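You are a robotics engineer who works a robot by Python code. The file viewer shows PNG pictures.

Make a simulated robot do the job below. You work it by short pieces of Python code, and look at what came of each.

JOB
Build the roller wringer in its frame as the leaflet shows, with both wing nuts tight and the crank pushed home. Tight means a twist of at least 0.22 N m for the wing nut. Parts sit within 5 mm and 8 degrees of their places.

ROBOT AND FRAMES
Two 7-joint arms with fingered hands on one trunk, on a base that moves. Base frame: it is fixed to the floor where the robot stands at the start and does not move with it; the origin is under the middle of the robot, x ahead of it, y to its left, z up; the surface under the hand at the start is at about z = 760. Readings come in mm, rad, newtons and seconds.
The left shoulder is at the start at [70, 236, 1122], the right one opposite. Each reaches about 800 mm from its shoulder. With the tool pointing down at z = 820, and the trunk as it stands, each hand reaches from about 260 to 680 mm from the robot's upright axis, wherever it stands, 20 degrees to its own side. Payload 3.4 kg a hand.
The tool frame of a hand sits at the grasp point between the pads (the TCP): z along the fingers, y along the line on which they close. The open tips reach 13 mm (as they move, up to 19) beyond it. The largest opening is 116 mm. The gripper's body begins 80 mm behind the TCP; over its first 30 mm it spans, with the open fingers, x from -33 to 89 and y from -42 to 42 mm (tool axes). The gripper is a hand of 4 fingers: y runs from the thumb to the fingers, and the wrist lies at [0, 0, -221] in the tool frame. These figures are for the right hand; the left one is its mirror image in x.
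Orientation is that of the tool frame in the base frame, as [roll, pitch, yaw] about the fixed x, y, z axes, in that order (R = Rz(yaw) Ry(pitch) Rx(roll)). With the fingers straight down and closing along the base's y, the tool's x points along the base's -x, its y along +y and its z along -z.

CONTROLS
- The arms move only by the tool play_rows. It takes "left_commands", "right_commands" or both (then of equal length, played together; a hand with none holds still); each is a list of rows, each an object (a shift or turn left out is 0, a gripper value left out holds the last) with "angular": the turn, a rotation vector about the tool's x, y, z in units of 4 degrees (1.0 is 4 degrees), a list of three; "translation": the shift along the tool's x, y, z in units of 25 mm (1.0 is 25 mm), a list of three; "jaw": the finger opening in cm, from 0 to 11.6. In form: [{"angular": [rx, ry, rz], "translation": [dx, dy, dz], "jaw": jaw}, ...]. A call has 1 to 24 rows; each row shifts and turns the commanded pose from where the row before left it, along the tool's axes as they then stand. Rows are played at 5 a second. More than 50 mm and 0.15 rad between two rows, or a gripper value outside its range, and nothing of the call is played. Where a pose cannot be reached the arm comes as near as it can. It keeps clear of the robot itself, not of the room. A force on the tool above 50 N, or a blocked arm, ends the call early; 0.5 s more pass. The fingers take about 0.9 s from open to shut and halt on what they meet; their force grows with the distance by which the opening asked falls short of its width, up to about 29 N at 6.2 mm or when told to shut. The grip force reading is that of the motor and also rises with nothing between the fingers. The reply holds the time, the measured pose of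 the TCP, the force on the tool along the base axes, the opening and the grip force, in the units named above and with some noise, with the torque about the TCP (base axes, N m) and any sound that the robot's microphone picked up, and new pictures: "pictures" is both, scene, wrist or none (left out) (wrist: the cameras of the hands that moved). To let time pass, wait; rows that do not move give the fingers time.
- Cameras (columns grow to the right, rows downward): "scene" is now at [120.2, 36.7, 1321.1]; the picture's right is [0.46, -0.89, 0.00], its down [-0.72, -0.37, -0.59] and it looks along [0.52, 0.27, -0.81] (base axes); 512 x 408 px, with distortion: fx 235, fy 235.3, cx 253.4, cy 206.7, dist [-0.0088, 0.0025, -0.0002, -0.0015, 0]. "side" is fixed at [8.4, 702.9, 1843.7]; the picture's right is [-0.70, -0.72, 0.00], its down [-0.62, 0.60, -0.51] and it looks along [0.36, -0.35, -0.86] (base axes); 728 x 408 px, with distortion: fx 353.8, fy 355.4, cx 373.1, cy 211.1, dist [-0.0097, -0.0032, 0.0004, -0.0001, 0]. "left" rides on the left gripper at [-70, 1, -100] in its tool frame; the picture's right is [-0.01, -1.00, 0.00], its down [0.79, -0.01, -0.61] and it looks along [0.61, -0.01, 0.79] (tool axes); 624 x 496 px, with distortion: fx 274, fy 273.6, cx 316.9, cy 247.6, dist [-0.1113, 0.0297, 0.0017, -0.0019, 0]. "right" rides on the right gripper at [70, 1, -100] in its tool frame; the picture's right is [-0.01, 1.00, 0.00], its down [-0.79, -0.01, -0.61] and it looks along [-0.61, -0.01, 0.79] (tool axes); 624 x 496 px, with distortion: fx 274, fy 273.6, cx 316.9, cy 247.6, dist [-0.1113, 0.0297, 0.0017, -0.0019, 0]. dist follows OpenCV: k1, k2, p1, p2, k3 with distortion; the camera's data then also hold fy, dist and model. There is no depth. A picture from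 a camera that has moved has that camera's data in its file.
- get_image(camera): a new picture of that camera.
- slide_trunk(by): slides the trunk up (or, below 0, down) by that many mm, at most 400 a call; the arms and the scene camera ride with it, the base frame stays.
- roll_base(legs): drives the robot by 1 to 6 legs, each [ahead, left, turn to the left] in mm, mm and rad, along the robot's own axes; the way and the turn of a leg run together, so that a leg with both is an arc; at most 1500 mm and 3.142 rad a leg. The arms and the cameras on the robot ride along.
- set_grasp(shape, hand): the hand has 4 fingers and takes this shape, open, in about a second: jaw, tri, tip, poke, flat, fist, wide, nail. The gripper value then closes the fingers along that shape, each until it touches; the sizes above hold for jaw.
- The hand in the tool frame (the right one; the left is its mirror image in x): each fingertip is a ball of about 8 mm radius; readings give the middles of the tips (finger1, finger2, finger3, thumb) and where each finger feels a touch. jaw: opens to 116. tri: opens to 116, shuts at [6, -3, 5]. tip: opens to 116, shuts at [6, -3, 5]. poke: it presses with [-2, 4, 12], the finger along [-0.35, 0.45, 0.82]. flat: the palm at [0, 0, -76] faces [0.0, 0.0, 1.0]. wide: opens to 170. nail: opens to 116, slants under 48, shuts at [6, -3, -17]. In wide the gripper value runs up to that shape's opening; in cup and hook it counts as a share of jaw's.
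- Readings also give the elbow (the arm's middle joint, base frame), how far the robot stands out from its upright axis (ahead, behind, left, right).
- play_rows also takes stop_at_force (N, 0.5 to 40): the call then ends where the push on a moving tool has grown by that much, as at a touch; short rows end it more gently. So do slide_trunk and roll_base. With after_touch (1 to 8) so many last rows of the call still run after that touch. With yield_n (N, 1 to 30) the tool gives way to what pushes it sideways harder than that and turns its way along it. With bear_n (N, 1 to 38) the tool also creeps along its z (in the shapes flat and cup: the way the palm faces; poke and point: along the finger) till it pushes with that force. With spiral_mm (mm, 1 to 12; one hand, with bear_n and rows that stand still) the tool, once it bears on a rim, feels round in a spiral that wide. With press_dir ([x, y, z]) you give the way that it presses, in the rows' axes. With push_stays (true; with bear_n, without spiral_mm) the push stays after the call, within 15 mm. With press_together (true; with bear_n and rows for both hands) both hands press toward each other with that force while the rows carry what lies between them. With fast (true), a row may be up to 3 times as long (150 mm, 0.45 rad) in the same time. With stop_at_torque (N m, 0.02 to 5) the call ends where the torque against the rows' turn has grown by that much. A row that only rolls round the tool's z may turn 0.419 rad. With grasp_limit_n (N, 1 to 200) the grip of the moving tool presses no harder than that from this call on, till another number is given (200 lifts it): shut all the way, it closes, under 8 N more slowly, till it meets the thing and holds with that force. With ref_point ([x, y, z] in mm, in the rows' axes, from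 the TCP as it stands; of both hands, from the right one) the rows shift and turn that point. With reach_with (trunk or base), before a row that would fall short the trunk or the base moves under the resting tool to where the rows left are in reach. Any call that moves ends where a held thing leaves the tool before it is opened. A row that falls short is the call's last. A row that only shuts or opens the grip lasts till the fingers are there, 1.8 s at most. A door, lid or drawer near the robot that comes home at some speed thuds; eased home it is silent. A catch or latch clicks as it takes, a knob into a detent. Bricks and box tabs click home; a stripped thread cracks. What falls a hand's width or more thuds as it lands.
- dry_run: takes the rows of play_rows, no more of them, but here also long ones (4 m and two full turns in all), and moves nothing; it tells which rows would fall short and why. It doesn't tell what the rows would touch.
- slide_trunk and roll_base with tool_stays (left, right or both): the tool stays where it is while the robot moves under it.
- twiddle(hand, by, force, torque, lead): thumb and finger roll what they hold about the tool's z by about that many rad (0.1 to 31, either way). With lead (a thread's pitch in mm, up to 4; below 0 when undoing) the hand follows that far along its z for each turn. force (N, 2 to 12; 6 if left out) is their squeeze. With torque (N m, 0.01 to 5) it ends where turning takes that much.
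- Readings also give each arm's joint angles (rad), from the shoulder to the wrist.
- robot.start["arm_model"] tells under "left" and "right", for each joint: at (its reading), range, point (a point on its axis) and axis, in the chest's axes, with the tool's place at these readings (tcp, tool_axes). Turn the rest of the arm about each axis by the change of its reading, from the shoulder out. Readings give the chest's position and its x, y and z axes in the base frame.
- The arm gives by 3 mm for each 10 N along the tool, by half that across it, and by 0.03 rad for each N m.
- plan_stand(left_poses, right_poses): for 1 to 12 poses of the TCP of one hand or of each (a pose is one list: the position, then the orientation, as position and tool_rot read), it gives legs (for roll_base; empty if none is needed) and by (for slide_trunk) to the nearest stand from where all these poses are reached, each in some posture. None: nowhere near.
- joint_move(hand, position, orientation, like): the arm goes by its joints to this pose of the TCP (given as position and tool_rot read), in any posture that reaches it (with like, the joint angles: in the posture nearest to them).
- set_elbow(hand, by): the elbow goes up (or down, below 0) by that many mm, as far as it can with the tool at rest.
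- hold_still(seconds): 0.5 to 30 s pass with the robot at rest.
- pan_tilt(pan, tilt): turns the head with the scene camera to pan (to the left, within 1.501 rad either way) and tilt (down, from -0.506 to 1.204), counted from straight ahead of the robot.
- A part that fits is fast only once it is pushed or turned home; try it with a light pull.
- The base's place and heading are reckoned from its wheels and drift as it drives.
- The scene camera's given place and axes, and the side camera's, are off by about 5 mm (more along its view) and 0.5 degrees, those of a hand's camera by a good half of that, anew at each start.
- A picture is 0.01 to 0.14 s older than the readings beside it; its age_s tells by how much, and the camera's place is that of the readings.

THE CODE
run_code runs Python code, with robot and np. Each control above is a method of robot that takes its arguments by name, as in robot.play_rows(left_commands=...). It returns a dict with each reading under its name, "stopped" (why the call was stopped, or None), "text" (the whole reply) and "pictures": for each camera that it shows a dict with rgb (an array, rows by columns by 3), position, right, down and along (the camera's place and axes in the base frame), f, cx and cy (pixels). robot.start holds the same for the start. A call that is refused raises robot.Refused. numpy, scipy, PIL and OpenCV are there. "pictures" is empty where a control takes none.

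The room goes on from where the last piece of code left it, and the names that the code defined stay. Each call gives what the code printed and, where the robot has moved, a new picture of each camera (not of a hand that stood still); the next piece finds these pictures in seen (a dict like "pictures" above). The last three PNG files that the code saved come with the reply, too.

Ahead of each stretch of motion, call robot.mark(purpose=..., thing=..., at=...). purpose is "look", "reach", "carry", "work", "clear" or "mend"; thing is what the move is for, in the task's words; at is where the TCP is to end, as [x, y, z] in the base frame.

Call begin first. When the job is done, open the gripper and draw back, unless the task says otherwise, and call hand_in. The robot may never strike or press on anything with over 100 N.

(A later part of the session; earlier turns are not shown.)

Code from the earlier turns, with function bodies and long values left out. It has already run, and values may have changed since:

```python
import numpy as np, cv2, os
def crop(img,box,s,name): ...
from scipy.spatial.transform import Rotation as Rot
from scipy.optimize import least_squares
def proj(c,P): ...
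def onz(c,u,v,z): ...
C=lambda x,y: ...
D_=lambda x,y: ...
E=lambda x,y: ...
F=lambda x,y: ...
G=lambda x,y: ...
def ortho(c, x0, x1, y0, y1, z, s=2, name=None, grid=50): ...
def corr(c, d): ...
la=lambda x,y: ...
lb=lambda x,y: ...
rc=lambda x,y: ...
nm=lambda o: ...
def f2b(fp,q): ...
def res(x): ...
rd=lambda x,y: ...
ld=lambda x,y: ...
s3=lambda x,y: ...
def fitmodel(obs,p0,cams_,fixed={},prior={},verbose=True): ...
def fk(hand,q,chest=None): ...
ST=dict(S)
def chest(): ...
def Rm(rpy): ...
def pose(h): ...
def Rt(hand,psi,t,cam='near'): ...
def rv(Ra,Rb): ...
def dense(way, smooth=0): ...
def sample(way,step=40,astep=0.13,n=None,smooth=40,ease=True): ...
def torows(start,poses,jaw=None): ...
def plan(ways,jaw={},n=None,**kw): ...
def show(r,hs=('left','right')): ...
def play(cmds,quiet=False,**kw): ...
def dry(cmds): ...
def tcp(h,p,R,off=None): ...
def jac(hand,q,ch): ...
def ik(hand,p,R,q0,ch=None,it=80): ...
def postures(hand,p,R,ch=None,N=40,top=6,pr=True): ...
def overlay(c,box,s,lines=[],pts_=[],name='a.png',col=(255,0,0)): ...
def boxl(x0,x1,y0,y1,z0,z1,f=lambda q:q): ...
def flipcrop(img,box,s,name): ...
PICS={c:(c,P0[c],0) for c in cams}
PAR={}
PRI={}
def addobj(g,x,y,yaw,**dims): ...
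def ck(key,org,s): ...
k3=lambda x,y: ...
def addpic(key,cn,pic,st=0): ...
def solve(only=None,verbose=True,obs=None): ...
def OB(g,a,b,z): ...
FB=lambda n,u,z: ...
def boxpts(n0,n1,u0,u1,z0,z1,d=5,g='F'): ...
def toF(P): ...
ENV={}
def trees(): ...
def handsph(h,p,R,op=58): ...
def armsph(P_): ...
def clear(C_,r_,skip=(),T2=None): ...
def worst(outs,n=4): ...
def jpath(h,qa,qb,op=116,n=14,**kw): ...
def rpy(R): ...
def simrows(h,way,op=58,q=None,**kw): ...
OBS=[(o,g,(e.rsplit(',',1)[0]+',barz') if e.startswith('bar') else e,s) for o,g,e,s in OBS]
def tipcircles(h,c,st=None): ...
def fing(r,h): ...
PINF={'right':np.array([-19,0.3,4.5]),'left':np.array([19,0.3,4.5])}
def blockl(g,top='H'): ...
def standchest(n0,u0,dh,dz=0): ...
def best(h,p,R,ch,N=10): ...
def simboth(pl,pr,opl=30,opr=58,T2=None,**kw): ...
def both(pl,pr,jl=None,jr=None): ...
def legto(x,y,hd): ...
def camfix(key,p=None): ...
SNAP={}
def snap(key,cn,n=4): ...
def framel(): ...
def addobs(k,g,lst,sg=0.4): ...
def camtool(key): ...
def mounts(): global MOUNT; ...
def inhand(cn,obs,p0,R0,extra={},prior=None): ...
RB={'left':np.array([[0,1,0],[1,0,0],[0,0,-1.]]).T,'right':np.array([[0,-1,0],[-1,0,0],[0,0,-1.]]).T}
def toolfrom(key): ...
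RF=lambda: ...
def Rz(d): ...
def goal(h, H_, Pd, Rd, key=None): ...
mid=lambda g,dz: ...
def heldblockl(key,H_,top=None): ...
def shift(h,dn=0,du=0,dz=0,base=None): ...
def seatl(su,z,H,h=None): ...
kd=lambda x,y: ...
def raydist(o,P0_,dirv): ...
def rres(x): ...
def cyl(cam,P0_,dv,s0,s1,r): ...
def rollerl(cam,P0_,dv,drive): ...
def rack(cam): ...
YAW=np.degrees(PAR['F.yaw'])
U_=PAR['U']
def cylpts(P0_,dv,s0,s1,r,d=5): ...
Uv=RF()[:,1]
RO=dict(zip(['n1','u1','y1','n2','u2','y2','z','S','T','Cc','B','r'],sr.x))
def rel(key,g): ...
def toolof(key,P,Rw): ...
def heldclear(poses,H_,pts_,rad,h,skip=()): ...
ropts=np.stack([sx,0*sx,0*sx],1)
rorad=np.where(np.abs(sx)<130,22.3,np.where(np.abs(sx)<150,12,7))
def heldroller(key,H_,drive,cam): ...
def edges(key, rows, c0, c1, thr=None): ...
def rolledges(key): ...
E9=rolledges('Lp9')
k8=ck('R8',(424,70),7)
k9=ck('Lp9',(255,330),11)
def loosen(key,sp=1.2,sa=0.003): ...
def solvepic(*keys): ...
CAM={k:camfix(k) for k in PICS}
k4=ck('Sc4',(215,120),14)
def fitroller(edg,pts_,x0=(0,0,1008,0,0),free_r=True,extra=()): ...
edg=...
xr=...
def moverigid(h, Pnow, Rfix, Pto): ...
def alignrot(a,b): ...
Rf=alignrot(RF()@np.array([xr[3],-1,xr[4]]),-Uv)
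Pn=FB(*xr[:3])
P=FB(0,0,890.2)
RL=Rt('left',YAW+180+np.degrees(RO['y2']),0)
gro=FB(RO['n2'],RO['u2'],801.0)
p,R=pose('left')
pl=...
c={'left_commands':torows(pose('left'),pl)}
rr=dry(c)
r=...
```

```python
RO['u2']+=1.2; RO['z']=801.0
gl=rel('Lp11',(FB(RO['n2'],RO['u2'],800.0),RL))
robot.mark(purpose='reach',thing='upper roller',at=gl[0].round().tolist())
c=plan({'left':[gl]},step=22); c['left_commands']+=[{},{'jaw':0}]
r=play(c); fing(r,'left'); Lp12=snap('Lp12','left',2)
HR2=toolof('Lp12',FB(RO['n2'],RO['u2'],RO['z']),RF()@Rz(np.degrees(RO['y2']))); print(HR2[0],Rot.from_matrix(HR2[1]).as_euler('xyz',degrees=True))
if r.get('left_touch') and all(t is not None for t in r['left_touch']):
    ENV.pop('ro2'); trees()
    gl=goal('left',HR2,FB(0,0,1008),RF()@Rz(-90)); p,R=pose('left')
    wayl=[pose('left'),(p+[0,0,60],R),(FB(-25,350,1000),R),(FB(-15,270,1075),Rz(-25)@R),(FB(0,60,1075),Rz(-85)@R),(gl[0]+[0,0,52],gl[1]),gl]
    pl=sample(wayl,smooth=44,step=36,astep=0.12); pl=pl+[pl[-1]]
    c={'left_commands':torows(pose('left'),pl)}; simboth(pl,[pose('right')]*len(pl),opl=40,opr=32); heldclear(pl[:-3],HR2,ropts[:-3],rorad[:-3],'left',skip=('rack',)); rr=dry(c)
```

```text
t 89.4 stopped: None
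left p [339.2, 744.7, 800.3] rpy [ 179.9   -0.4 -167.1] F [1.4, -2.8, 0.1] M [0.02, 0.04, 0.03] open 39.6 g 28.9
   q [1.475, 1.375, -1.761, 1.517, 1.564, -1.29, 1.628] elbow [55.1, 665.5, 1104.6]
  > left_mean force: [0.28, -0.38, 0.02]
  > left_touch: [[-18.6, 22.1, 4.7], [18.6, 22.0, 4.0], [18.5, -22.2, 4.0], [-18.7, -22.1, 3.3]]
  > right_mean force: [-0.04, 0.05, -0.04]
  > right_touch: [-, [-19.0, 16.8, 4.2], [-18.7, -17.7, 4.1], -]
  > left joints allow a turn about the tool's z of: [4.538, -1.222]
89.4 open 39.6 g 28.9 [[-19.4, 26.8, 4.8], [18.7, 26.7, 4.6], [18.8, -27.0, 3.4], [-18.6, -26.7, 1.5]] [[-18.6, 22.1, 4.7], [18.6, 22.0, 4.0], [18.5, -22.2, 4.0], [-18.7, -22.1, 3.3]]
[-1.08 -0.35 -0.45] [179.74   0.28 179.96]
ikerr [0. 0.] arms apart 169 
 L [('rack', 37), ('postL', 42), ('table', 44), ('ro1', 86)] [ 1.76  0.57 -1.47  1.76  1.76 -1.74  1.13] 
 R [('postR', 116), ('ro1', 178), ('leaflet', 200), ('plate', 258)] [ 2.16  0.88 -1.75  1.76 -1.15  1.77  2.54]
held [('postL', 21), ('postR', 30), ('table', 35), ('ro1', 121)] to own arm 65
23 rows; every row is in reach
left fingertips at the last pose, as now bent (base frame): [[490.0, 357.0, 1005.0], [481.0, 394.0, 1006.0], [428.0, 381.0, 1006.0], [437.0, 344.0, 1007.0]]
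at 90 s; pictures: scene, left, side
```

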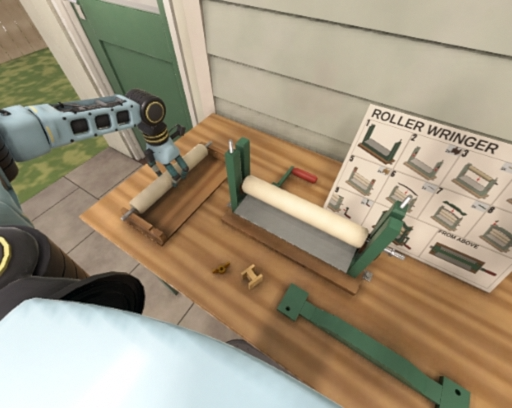

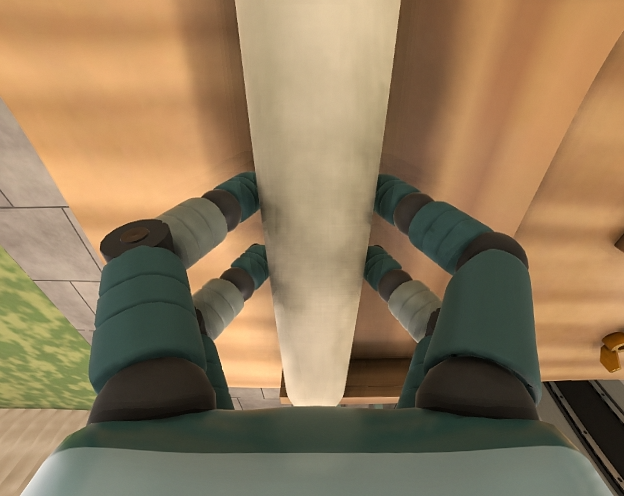

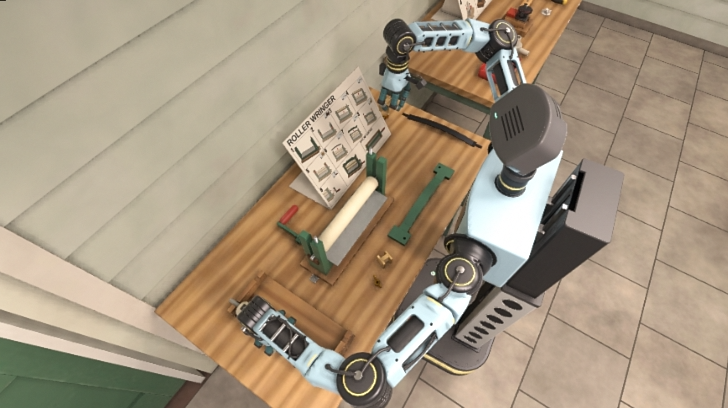

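```python
robot.mark(purpose='carry',thing='upper roller',at=gl[0].round().tolist())
r=play(c); fing(r,'left')
Lp13=snap('Lp13','left',3); R10=snap('R10','right',3); Sc6=snap('Sc6','scene')
overlay(camfix('Lp13'),(255,330,375,420),11,framel(),name='a.png'); crop(R10['rgb'],(424,70,624,200),7,'b.png'); crop(Sc6['rgb'],(215,120,295,190),14,'c.png')
E13=rolledges('Lp13'); print(np.round([e[1:] for e in E13],1).tolist())
```

```text
t 95.9 stopped: None
left p [459.9, 368.6, 1009.0] rpy [179.5  -0.1 103.2] F [-0.4, 0.0, -8.2] M [0.0, -0.03, 0.02] open 39.5 g 29.2
   q [1.862, 0.581, -1.559, 1.763, 1.834, -1.686, 1.119] elbow [243.0, 582.4, 1190.3]
  > left_touch: [[-19.7, 21.5, 4.1], [18.8, 21.8, 3.6], [18.6, -22.9, 4.3], [-19.0, -21.7, 2.6]]
  > right_touch: [-, [-18.8, 17.7, 4.0], [-18.5, -17.8, 4.8], -]
  > left joints allow a turn about the tool's z of: [4.014, -1.92]
95.9 open 39.5 g 29.2 [[-19.4, 26.8, 4.8], [18.7, 26.7, 4.6], [18.8, -27.0, 3.4], [-18.6, -26.7, 1.5]] [[-19.7, 21.5, 4.1], [18.8, 21.8, 3.6], [18.6, -22.9, 4.3], [-19.0, -21.7, 2.6]]
[[234.5, 10.0], [239.4, 50.0], [244.3, 90.0], [249.1, 130.0], [252.7, 160.0], [276.5, 330.0], [278.8, 345.0], [281.4, 360.0], [398.7, 10.0], [393.9, 50.0], [388.9, 90.0], [383.5, 130.0], [379.6, 160.0], [353.7, 330.0], [351.3, 345.0], [349.0, 360.0]]
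at 97 s; pictures: scene, left, side, a.png, b.png, c.png
```

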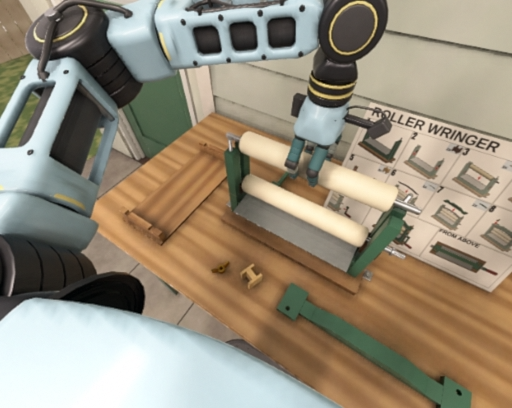

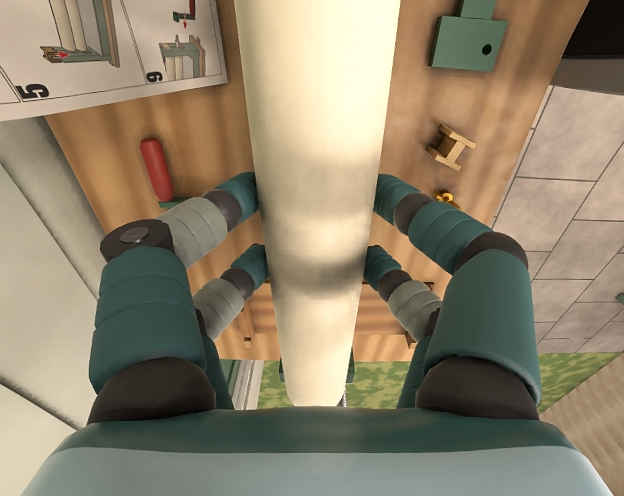

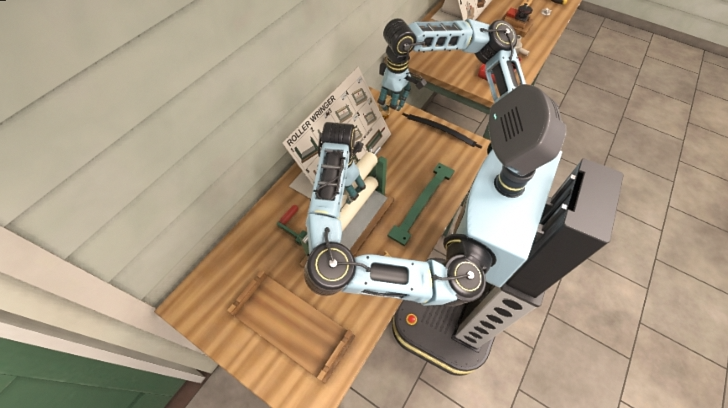

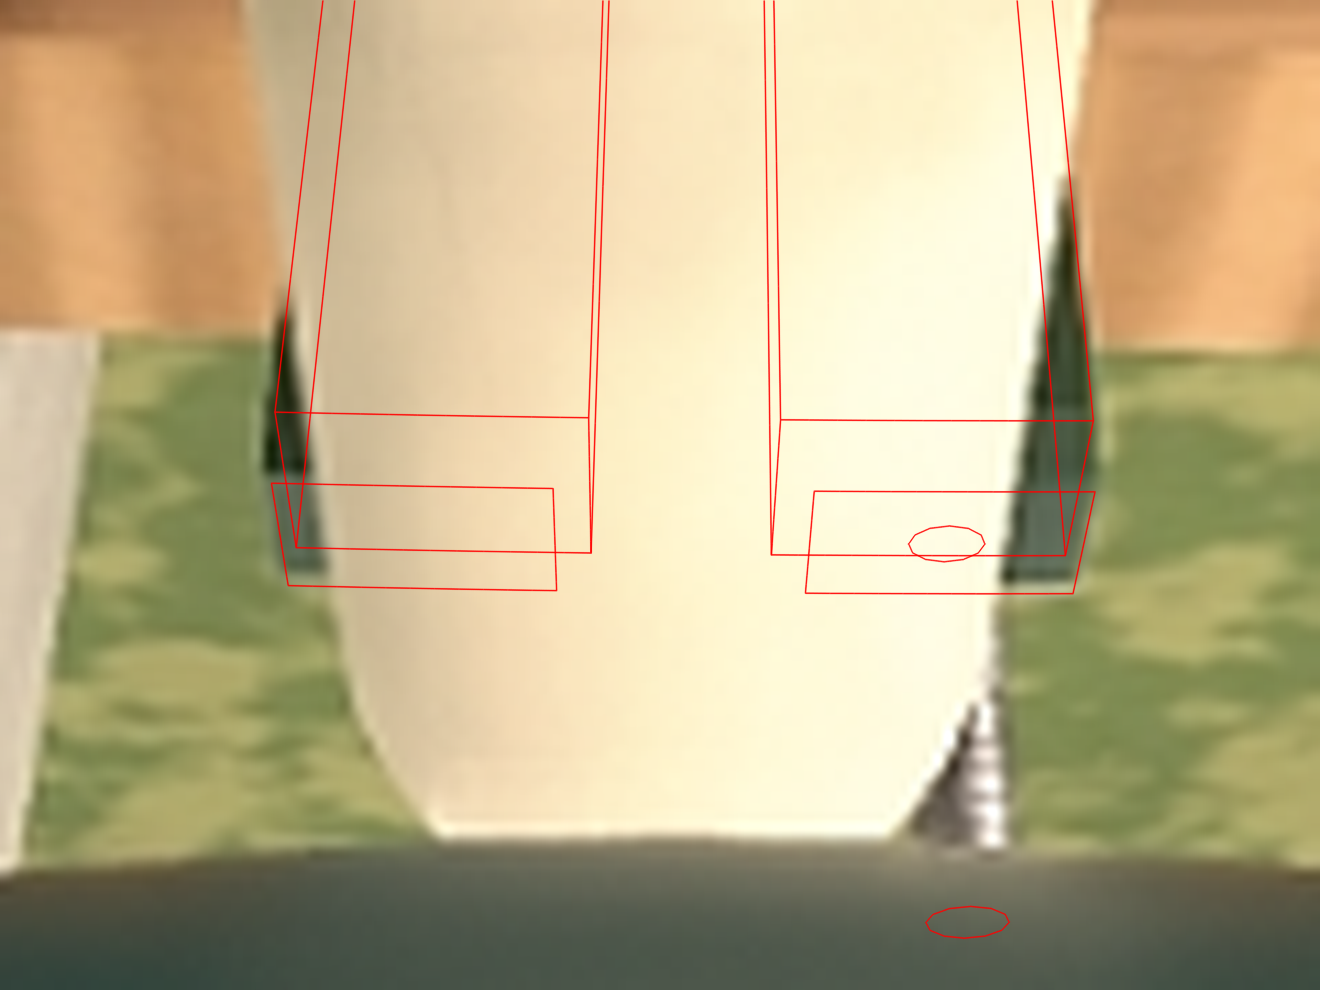

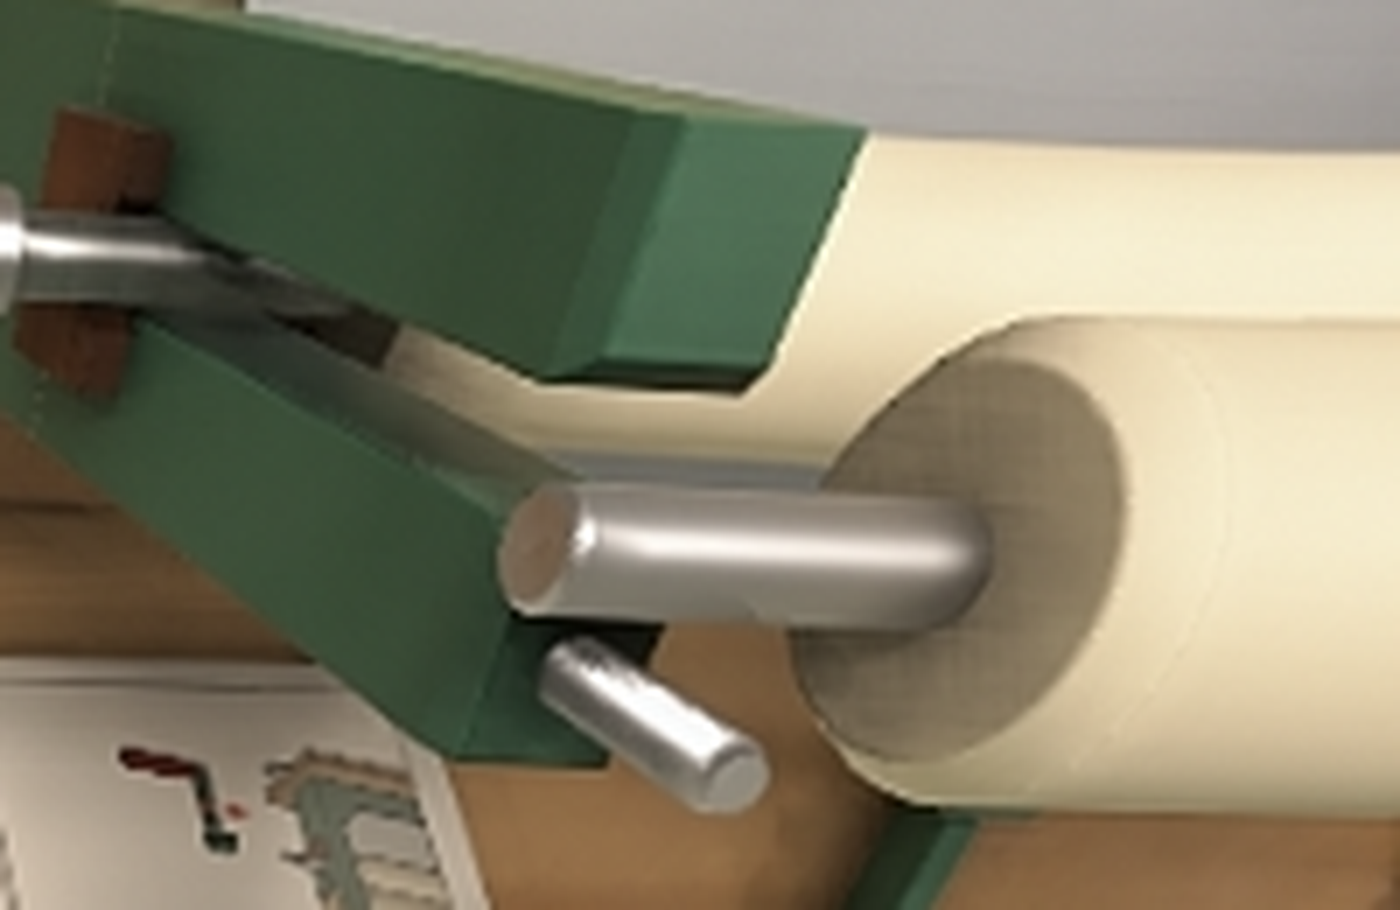

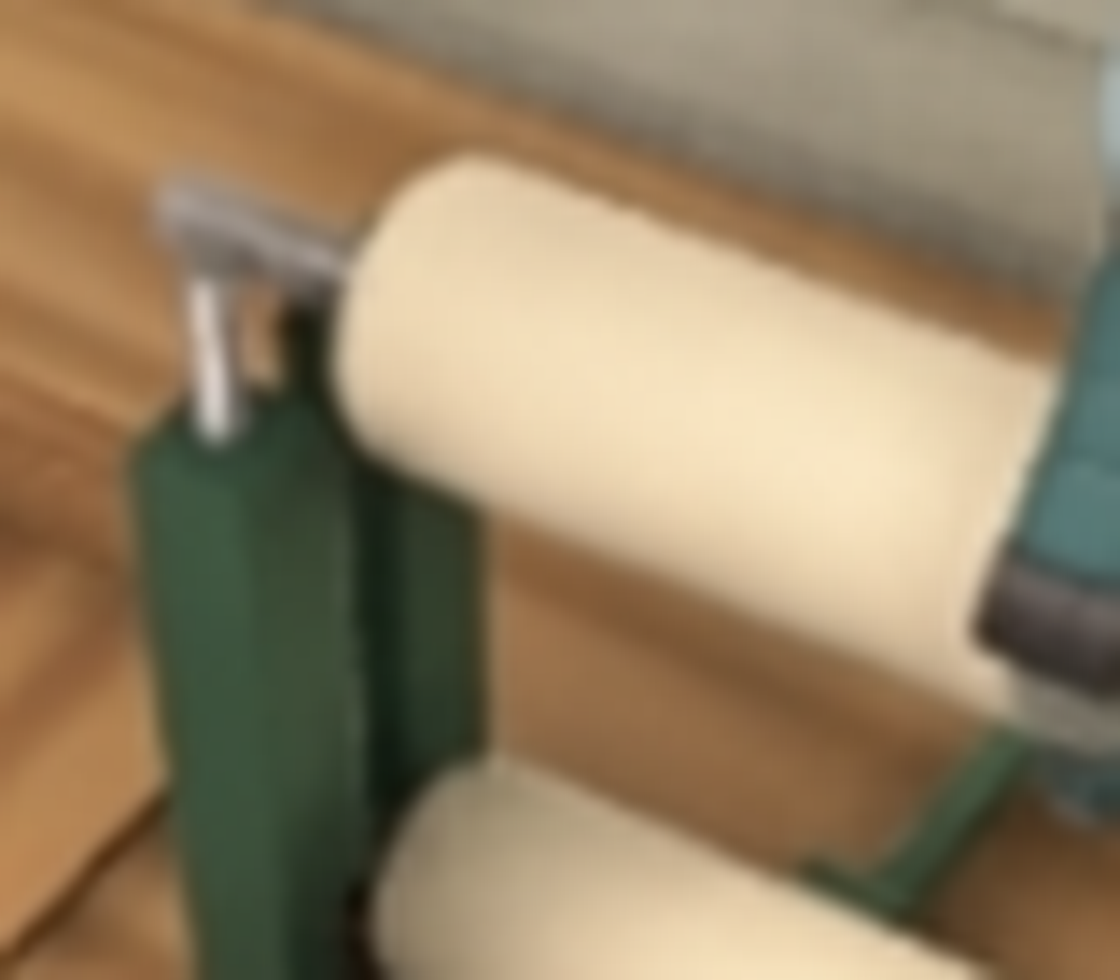

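```python
k9=ck('Lp13',(255,330),11)
addobs(k9,'F',[((263,472),'W,U-t+ch,zt'),((279,573),'W,U+t-ch,zt'),((1097,483),'-W,U-t+ch,zt'),((1074,582),'-W,U+t-ch,zt')])
solvepic('Lp13'); CAM={k:camfix(k) for k in PICS}
k4=ck('Sc6',(215,120),14)
edg=[(e,'b',0.25) for e in E13]+[(k8(*xy),'b',0.3) for xy in[(1100,316),(1390,319),(1000,808),(1390,815)]]+[(k8(*xy),'s',0.3) for xy in[(620,484),(850,494),(600,618),(850,629)]]+[(k4(*xy),'b',1.0) for xy in[(560,180),(1040,365),(420,475),(980,700)]]
xr=fitroller(edg,[(k8(540,548),'S',0.5),(k8(958,560),'B',0.5),(k4(178,210),'-S',0.7)],extra=('S',))
```

```text
Lp13 adj [0.16 1.16 1.16] [-0.05  0.01 -0.03]
rms 0.23 max 0.3
centre [   1.85    2.32 1009.67] right end n,z 2.5786548107734704 1011.0647046774626 left end n,z 1.113660977330055 1008.2844076485052 r [22.05  5.98] {'S': np.float64(189.07539791386202)}
[ 0.2  0.1 -0.1 -0.   0.2  0.  -0.1 -0.9 -0.3 -0.1 -0.1 -0.3 -0.1 -0.3 -0.   0.5 -0.4  0.2  0.5  0.5 -0.   0.3 -0.3 -0.   1.   0.6  0.3 -1.   0.2
  0.3 -0.7  2.  -2.6 -1.3 -0.5 -0.1]
at 97 s; pictures: none, as the robot has not moved
```

```python
RO['B']=145.0; RO['S']=187.3
Rf=alignrot(RF()@np.array([xr[3],-1,xr[4]]),-Uv); Pn=FB(xr[0],xr[1]-1.16,xr[2])
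pl=[moverigid('left',Pn,Rf,FB(0,0,z)) for z in [1006]+list(np.linspace(998,930,8))]
robot.mark(purpose='carry',thing='upper roller down the slots',at=pl[-1][0].round().tolist())
r=play({'left_commands':torows(pose('left'),pl)},stop_at_force=6); fing(r,'left')
R11=snap('R11','right',3); Sc7=snap('Sc7','scene')
for i in range(6): PAR[f'R11~{i}']=PAR[f'R8~{i}']
P=FB(0,0,934.2)
overlay(camfix('R11'),(400,40,600,170),7,rollerl(camfix('R11'),P,-Uv,False),name='a.png'); overlay(camfix('Sc7'),(205,140,435,280),6,rollerl(camfix('Sc7'),P,-Uv,False),name='b.png');
```

```text
t 101.2 stopped: stopped in row 9 (left hand): the force on the tool changed by as much as was asked; the commanded pose now lies on the row's line, as far along as the tool got
left p [457.7, 368.8, 935.4] rpy [179.6  -0.5 103.1] F [0.5, -0.2, -6.2] M [-0.11, -0.02, -0.02] open 39.6 g 29.0
   q [1.766, 0.602, -1.663, 1.841, 1.716, -1.55, 1.148] elbow [246.0, 586.7, 1160.8]
  > left_touch: [[-18.6, 22.1, 4.3], [19.3, 21.7, 3.5], [19.1, -22.4, 4.1], [-18.9, -22.0, 2.9]]
  > right_touch: [-, [-18.2, 17.3, 4.3], [-18.8, -18.2, 4.0], -]
  > left joints allow a turn about the tool's z of: [4.014, -1.92]
  > stopped in row 9 (left hand): the force on the tool changed by as much as was asked; the commanded pose now lies on the row's line, as far along as the tool got
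101.2 open 39.6 g 29.0 [[-19.4, 26.8, 4.8], [18.7, 26.7, 4.6], [18.8, -27.0, 3.4], [-18.6, -26.7, 1.5]] [[-18.6, 22.1, 4.3], [19.3, 21.7, 3.5], [19.1, -22.4, 4.1], [-18.9, -22.0, 2.9]]
at 102 s; pictures: scene, left, side, a.png, b.png
```

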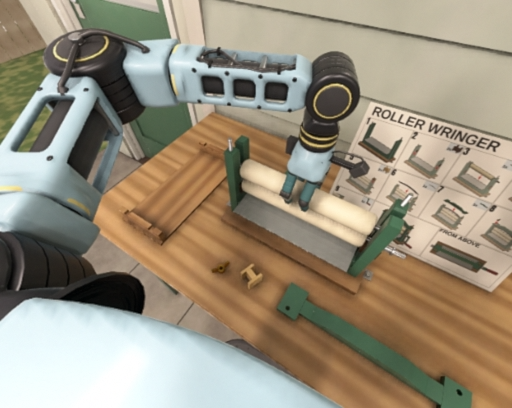

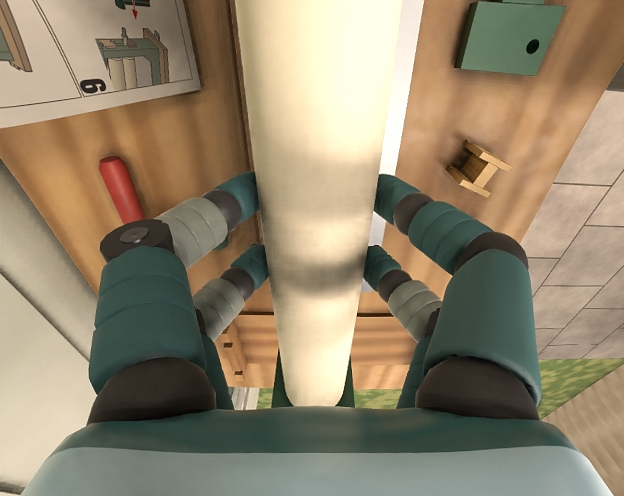

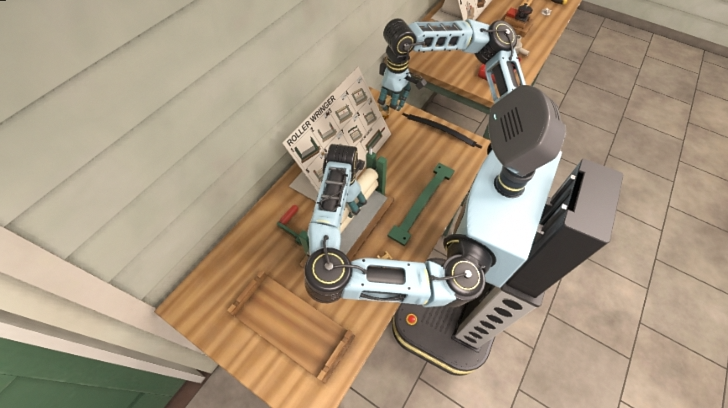

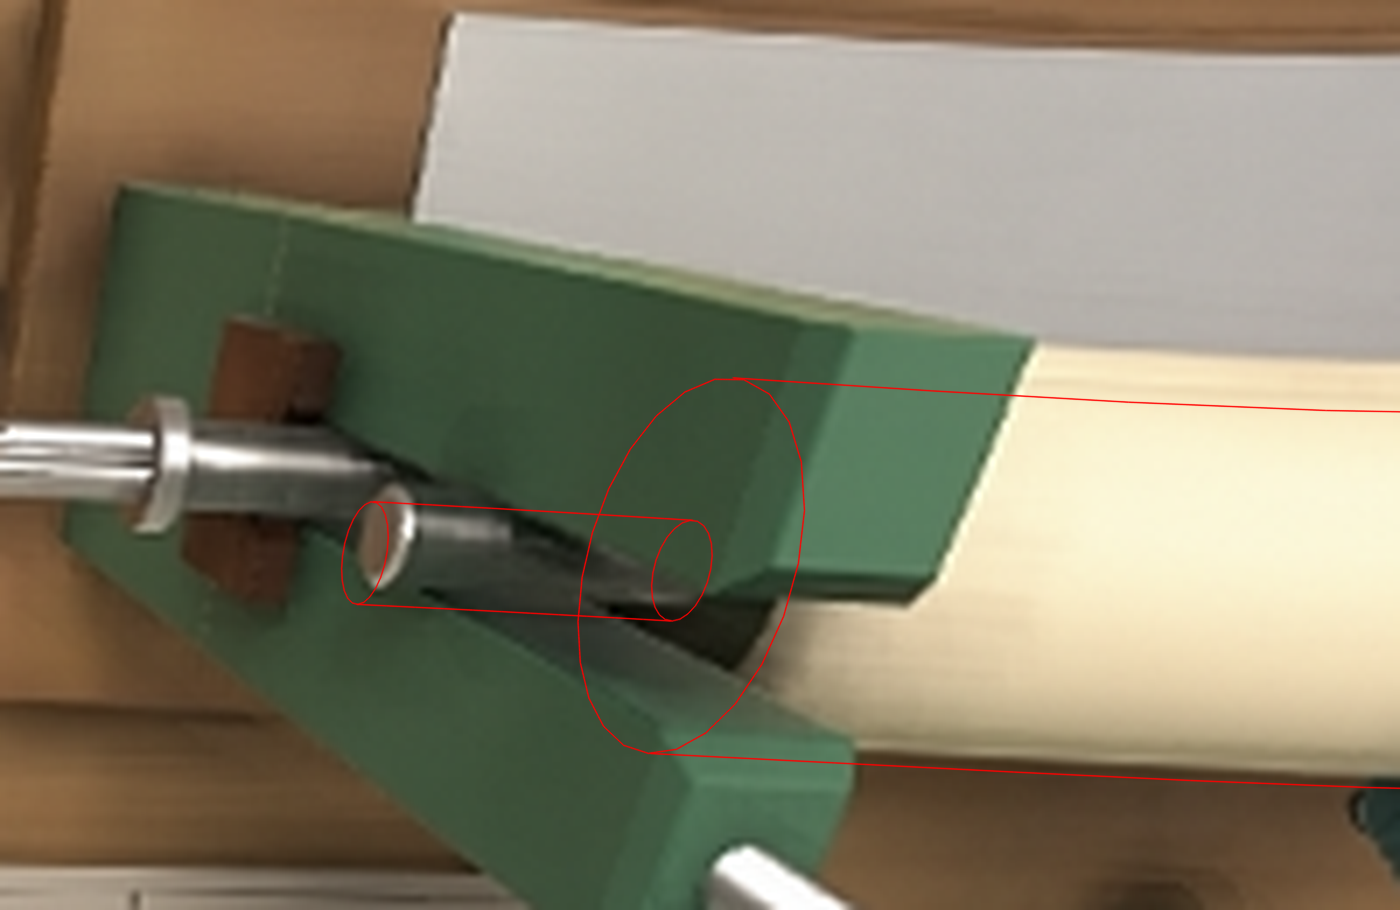

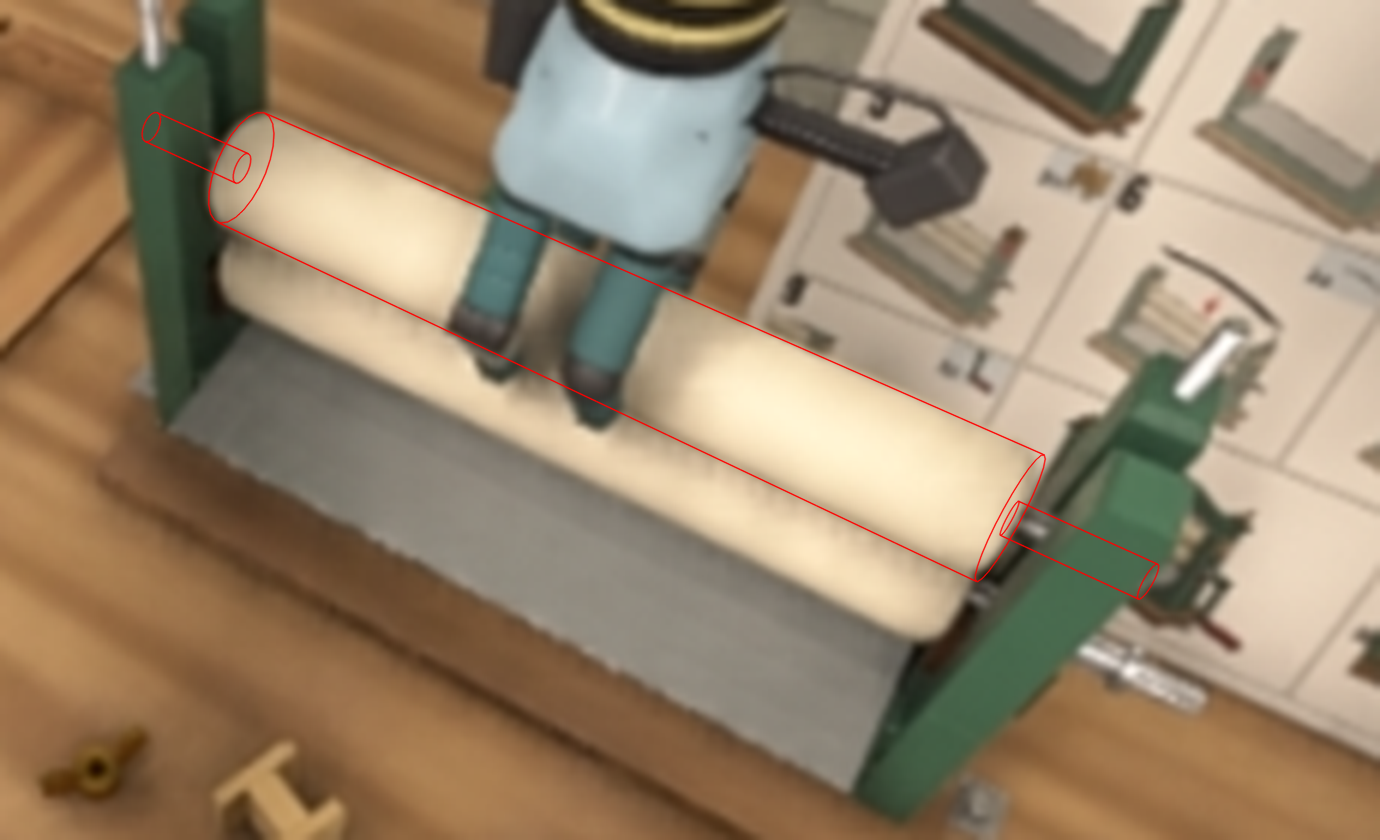

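```python
k=ck('R11',(400,40),7); cam=camfix('R11')
print('upper end',toF(onz(cam,*k(386,537)[1:],934.2)),'collar face',toF(onz(cam,*k(143,466)[1:],890.2)))
print('post check',toF(onz(cam,*k(855,328)[1:],PAR['zt'])),toF(onz(cam,*k(1036,340)[1:],PAR['zt'])),'block corner',toF(onz(cam,*k(226,316)[1:],PAR['zs'])))
Lp14=snap('Lp14','left',3)
print(toF(toolfrom('Lp13')[0]),toF(toolfrom('Lp14')[0]),toF(SNAP['Lp13']['left_position']),toF(ST['left_position']))
crop(R11['rgb'],(385,80,475,135),15,'a.png')
overlay(camfix('Lp14'),(255,330,375,420),11,framel()+cyl(camfix('Lp14'),FB(0,0,934.2),Uv,141,145,22)[:2]+cyl(camfix('Lp14'),FB(0,0,934.2),Uv,145,145,18)[:1],name='b.png');
```

```text
upper end [  -2.01 -184.96  934.2 ] collar face [  -1.93 -201.47  890.2 ]
post check [ -32.97 -173.55  991.66] [ -32.9  -155.54  991.66] block corner [ -19.15 -182.19  860.8 ]
[   1.39    3.05 1009.15] [ -1.19   1.74 934.68] [   0.92    1.9  1009.  ] [ -1.17   2.59 935.4 ]
at 104 s; pictures: a.png, b.png
```

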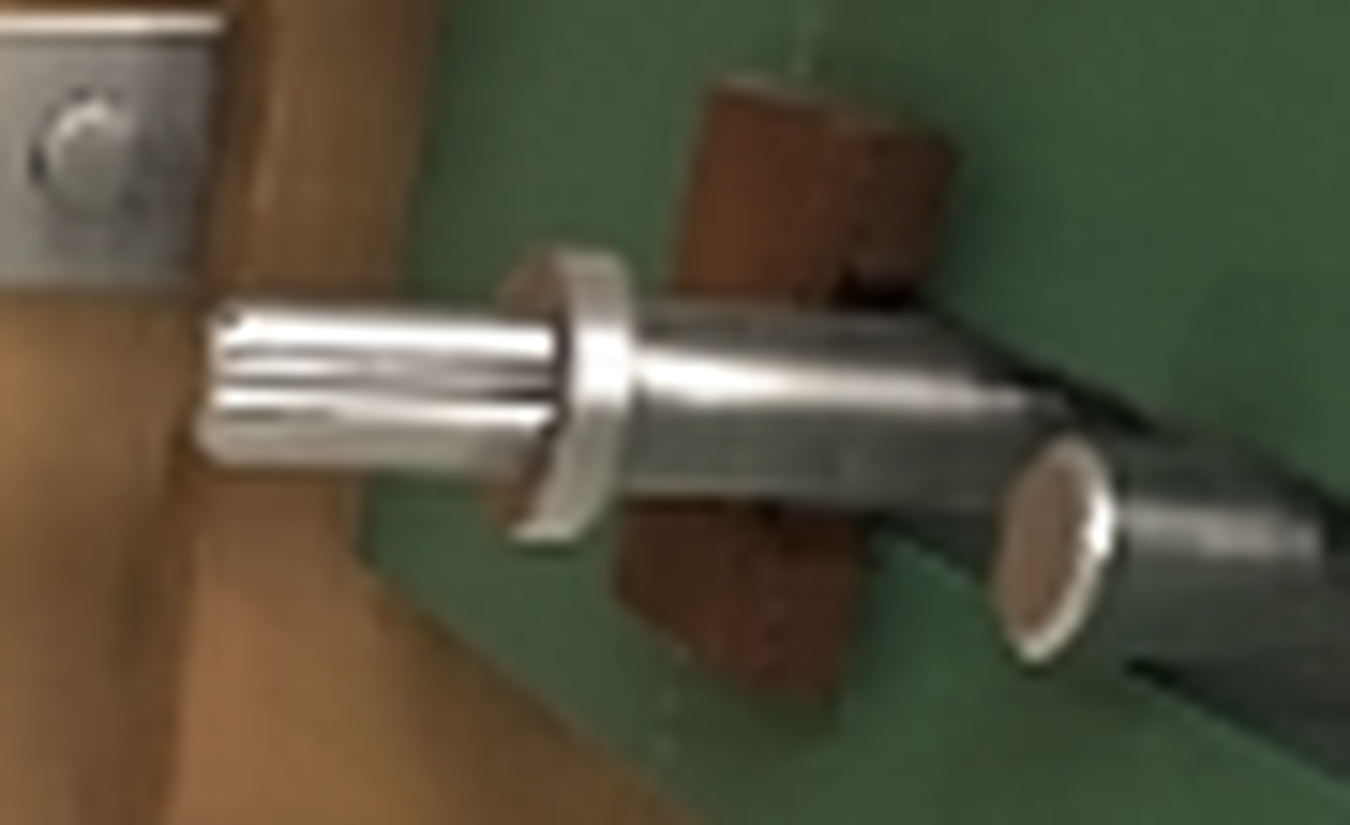

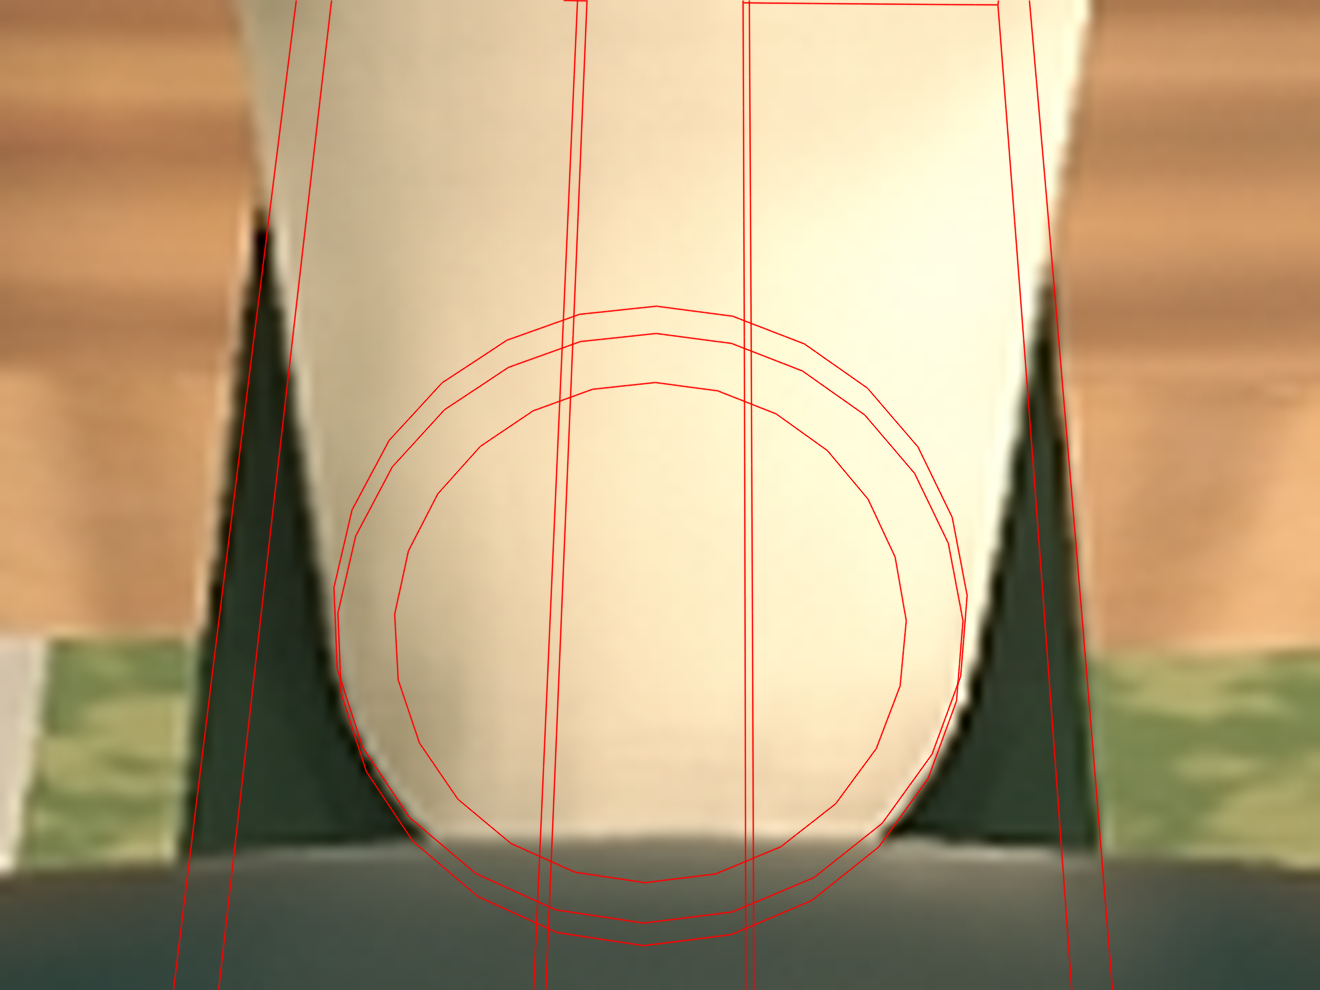

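```python
robot.mark(purpose='carry',thing='upper roller',at=shift('left',0.8,-1.9,-1)[0].round().tolist())
pl=[shift('left',0.4,-1.0,0.6),shift('left',0.8,-1.9,0.4),shift('left',0.8,-1.9,-1.2)]
r=play({'left_commands':torows(pose('left'),pl)+[{}, {'jaw':6.4}]})
R12=snap('R12','right',3)
for i in range(6): PAR[f'R12~{i}']=PAR[f'R8~{i}']
crop(R12['rgb'],(385,80,475,135),15,'a.png')
```

```text
t 106.2 stopped: None
left p [459.2, 366.8, 934.6] rpy [179.6  -0.6 103.2] F [0.2, -0.5, 0.5] M [-0.01, 0.01, -0.01] open 63.6 g 0.1
   q [1.765, 0.592, -1.663, 1.836, 1.714, -1.552, 1.154] elbow [246.6, 586.8, 1163.9]
  > left_mean force: [0.29, 0.21, -1.46]
  > right_mean force: [0.08, 0.14, -0.01]
  > right_touch: [-, [-19.4, 17.0, 3.9], [-18.3, -17.3, 3.0], -]
  > left joints allow a turn about the tool's z of: [4.014, -1.92]
at 107 s; pictures: scene, left, side, a.png
```

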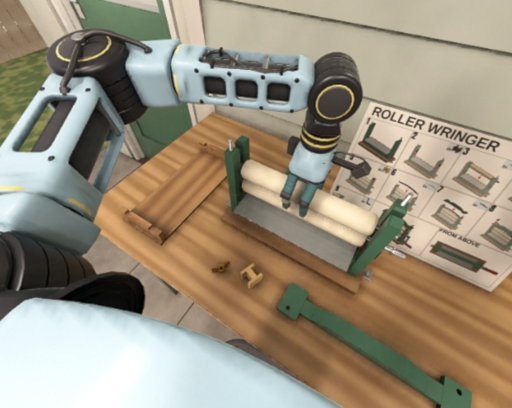

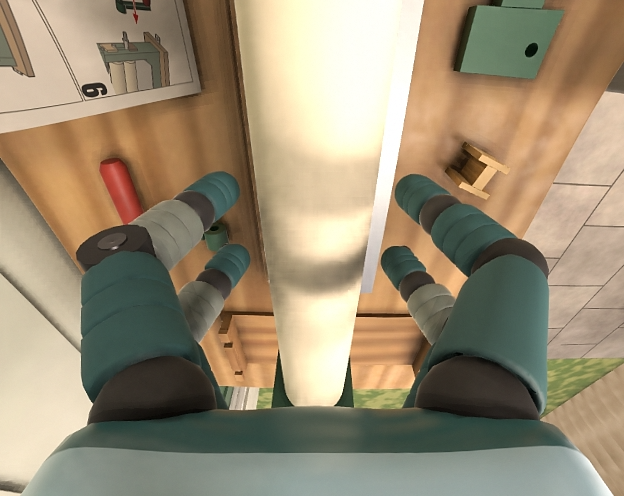

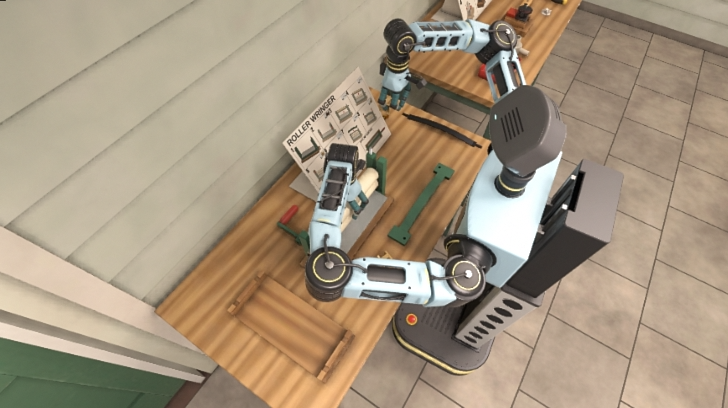

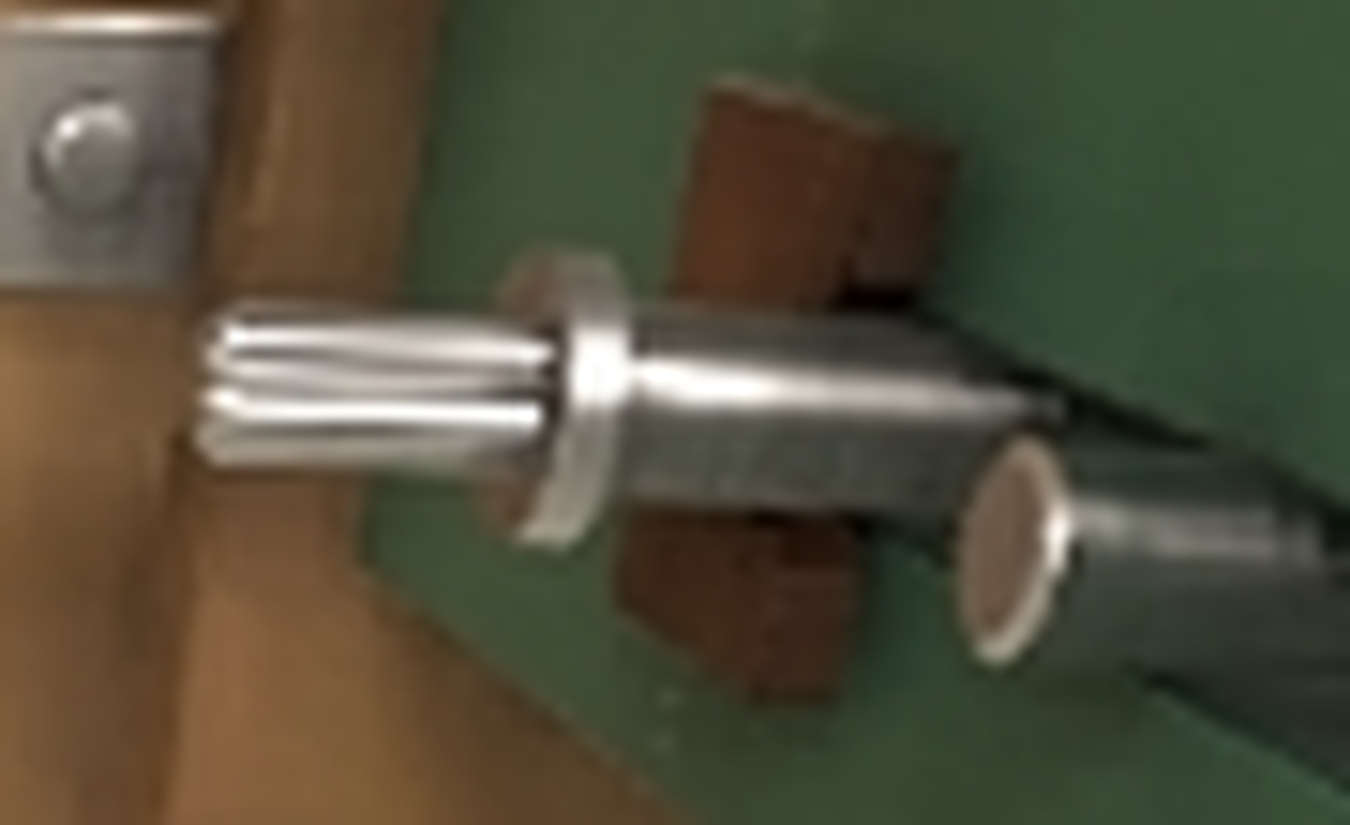

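```python
mounts()
k=ck('R7',(265,200),10)
tn=['a,-b,HL-z0','a-ft,-b,HL-z0','-a+ft,-b,HL-z0','-a,-b,HL-z0','a,b,HL-z0','a-ft,b,HL-z0','-a+ft,b,HL-z0','-a,b,HL-z0','a-ft,-w,HL-z0','-a+ft,-w,HL-z0','a-ft,w,HL-z0','-a+ft,w,HL-z0','a-ft,-w,6.8','-a+ft,-w,6.8']
xr_=[(130,548),(250,548),(748,558),(868,558),(185,1052),(290,1052),(718,1057),(820,1057),(272,736),(725,738),(286,910),(718,912),(310,382),(705,385)]
HR_=inhand('right',[(k(*xy),e) for xy,e in zip(xr_,tn)],[-28,0,32],RB['right'],prior=lambda x:x[3:5]/0.02*0.4)
HLt=PAR['HL']-PAR['z0']
for i in range(6): PAR[f'R12~{i}']=PAR[f'R8~{i}']
overlay(camfix('R12'),(265,200,375,330),8,heldblockl('R12',HR_,HLt),name='a.png')
ENV['ro2']=cylpts(FB(0,0,934.2),-Uv,-146,146,22); trees()
RL=Rt('left',np.degrees(PAR['L2.yaw'])+90,0); l2=OB('L2',0,-8.5,789)
p,R=pose('left')
pl=sample([pose('left'),(p+[0,0,55],R),(FB(-100,15,1000),Rz(35)@R),tcp('left',l2+[0,0,110],RL,PINF['left']),tcp('left',l2+[0,0,45],RL,PINF['left'])],smooth=40)
gr=goal('right',HR_,FB(0,-U_,998),RF()@Rz(-90))
pr=[pose('right')]*3+sample([pose('right'),(gr[0]+[0,0,42],gr[1]),gr],smooth=24,step=24)
c,pl,pr=both(pl,pr,[None]*5+[48]); simboth(pl,pr,opl=60,opr=32); rr=dry(c)
```

```text
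left [[-70.5, 1.4, -98.5], [-70.5, 0.5, -98.1], [-68.0, -0.7, -98.1], [-69.2, 3.1, -97.3], [-71.0, 0.2, -97.8], [-69.2, 0.4, -98.2], [-70.0, -0.4, -98.6], [-69.7, 0.0, -99.3], [-69.5, 1.6, -98.3], [-69.8, 1.1, -98.1], [-70.7, 0.0, -97.4], [-70.0, 0.5, -98.4], [-69.8, 2.2, -98.5], [-70.4, 0.9, -97.2]]
right [[69.3, 1.9, -102.2], [69.0, -0.6, -101.8], [69.4, -0.5, -102.1], [68.9, -1.7, -101.6], [70.9, 1.5, -101.7], [72.4, 0.7, -101.3], [68.3, -0.1, -102.0], [68.3, -0.2, -101.9], [70.0, -0.0, -101.1], [70.0, -0.1, -101.1], [70.0, -0.1, -101.0]]
right in hand at [-25.41   0.42  32.57] rot [-0.28  0.72 -0.36] rms 0.38
ikerr [0. 0.] arms apart 106 
 L [('ro2', 11), ('plate', 31), ('L2', 34), ('ro1', 40)] [ 1.71  0.81 -1.92  2.36  1.46 -1.32  2.69] 
 R [('postR', 23), ('ro2', 62), ('ro1', 106), ('plate', 174)] [ 2.11  0.53 -1.74  1.84 -1.1   1.58  2.91]
13 rows; every row is in reach
left fingertips at the last pose, as now bent (base frame): [[350.0, 393.0, 833.0], [312.0, 398.0, 833.0], [303.0, 318.0, 833.0], [340.0, 313.0, 834.0]]
right fingertips at the last pose, as now bent (base frame): [[453.0, 203.0, 1031.0], [486.0, 226.0, 1026.0], [497.0, 182.0, 1026.0], [457.0, 184.0, 1029.0]]
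at 109 s; pictures: scene, side, a.png
```

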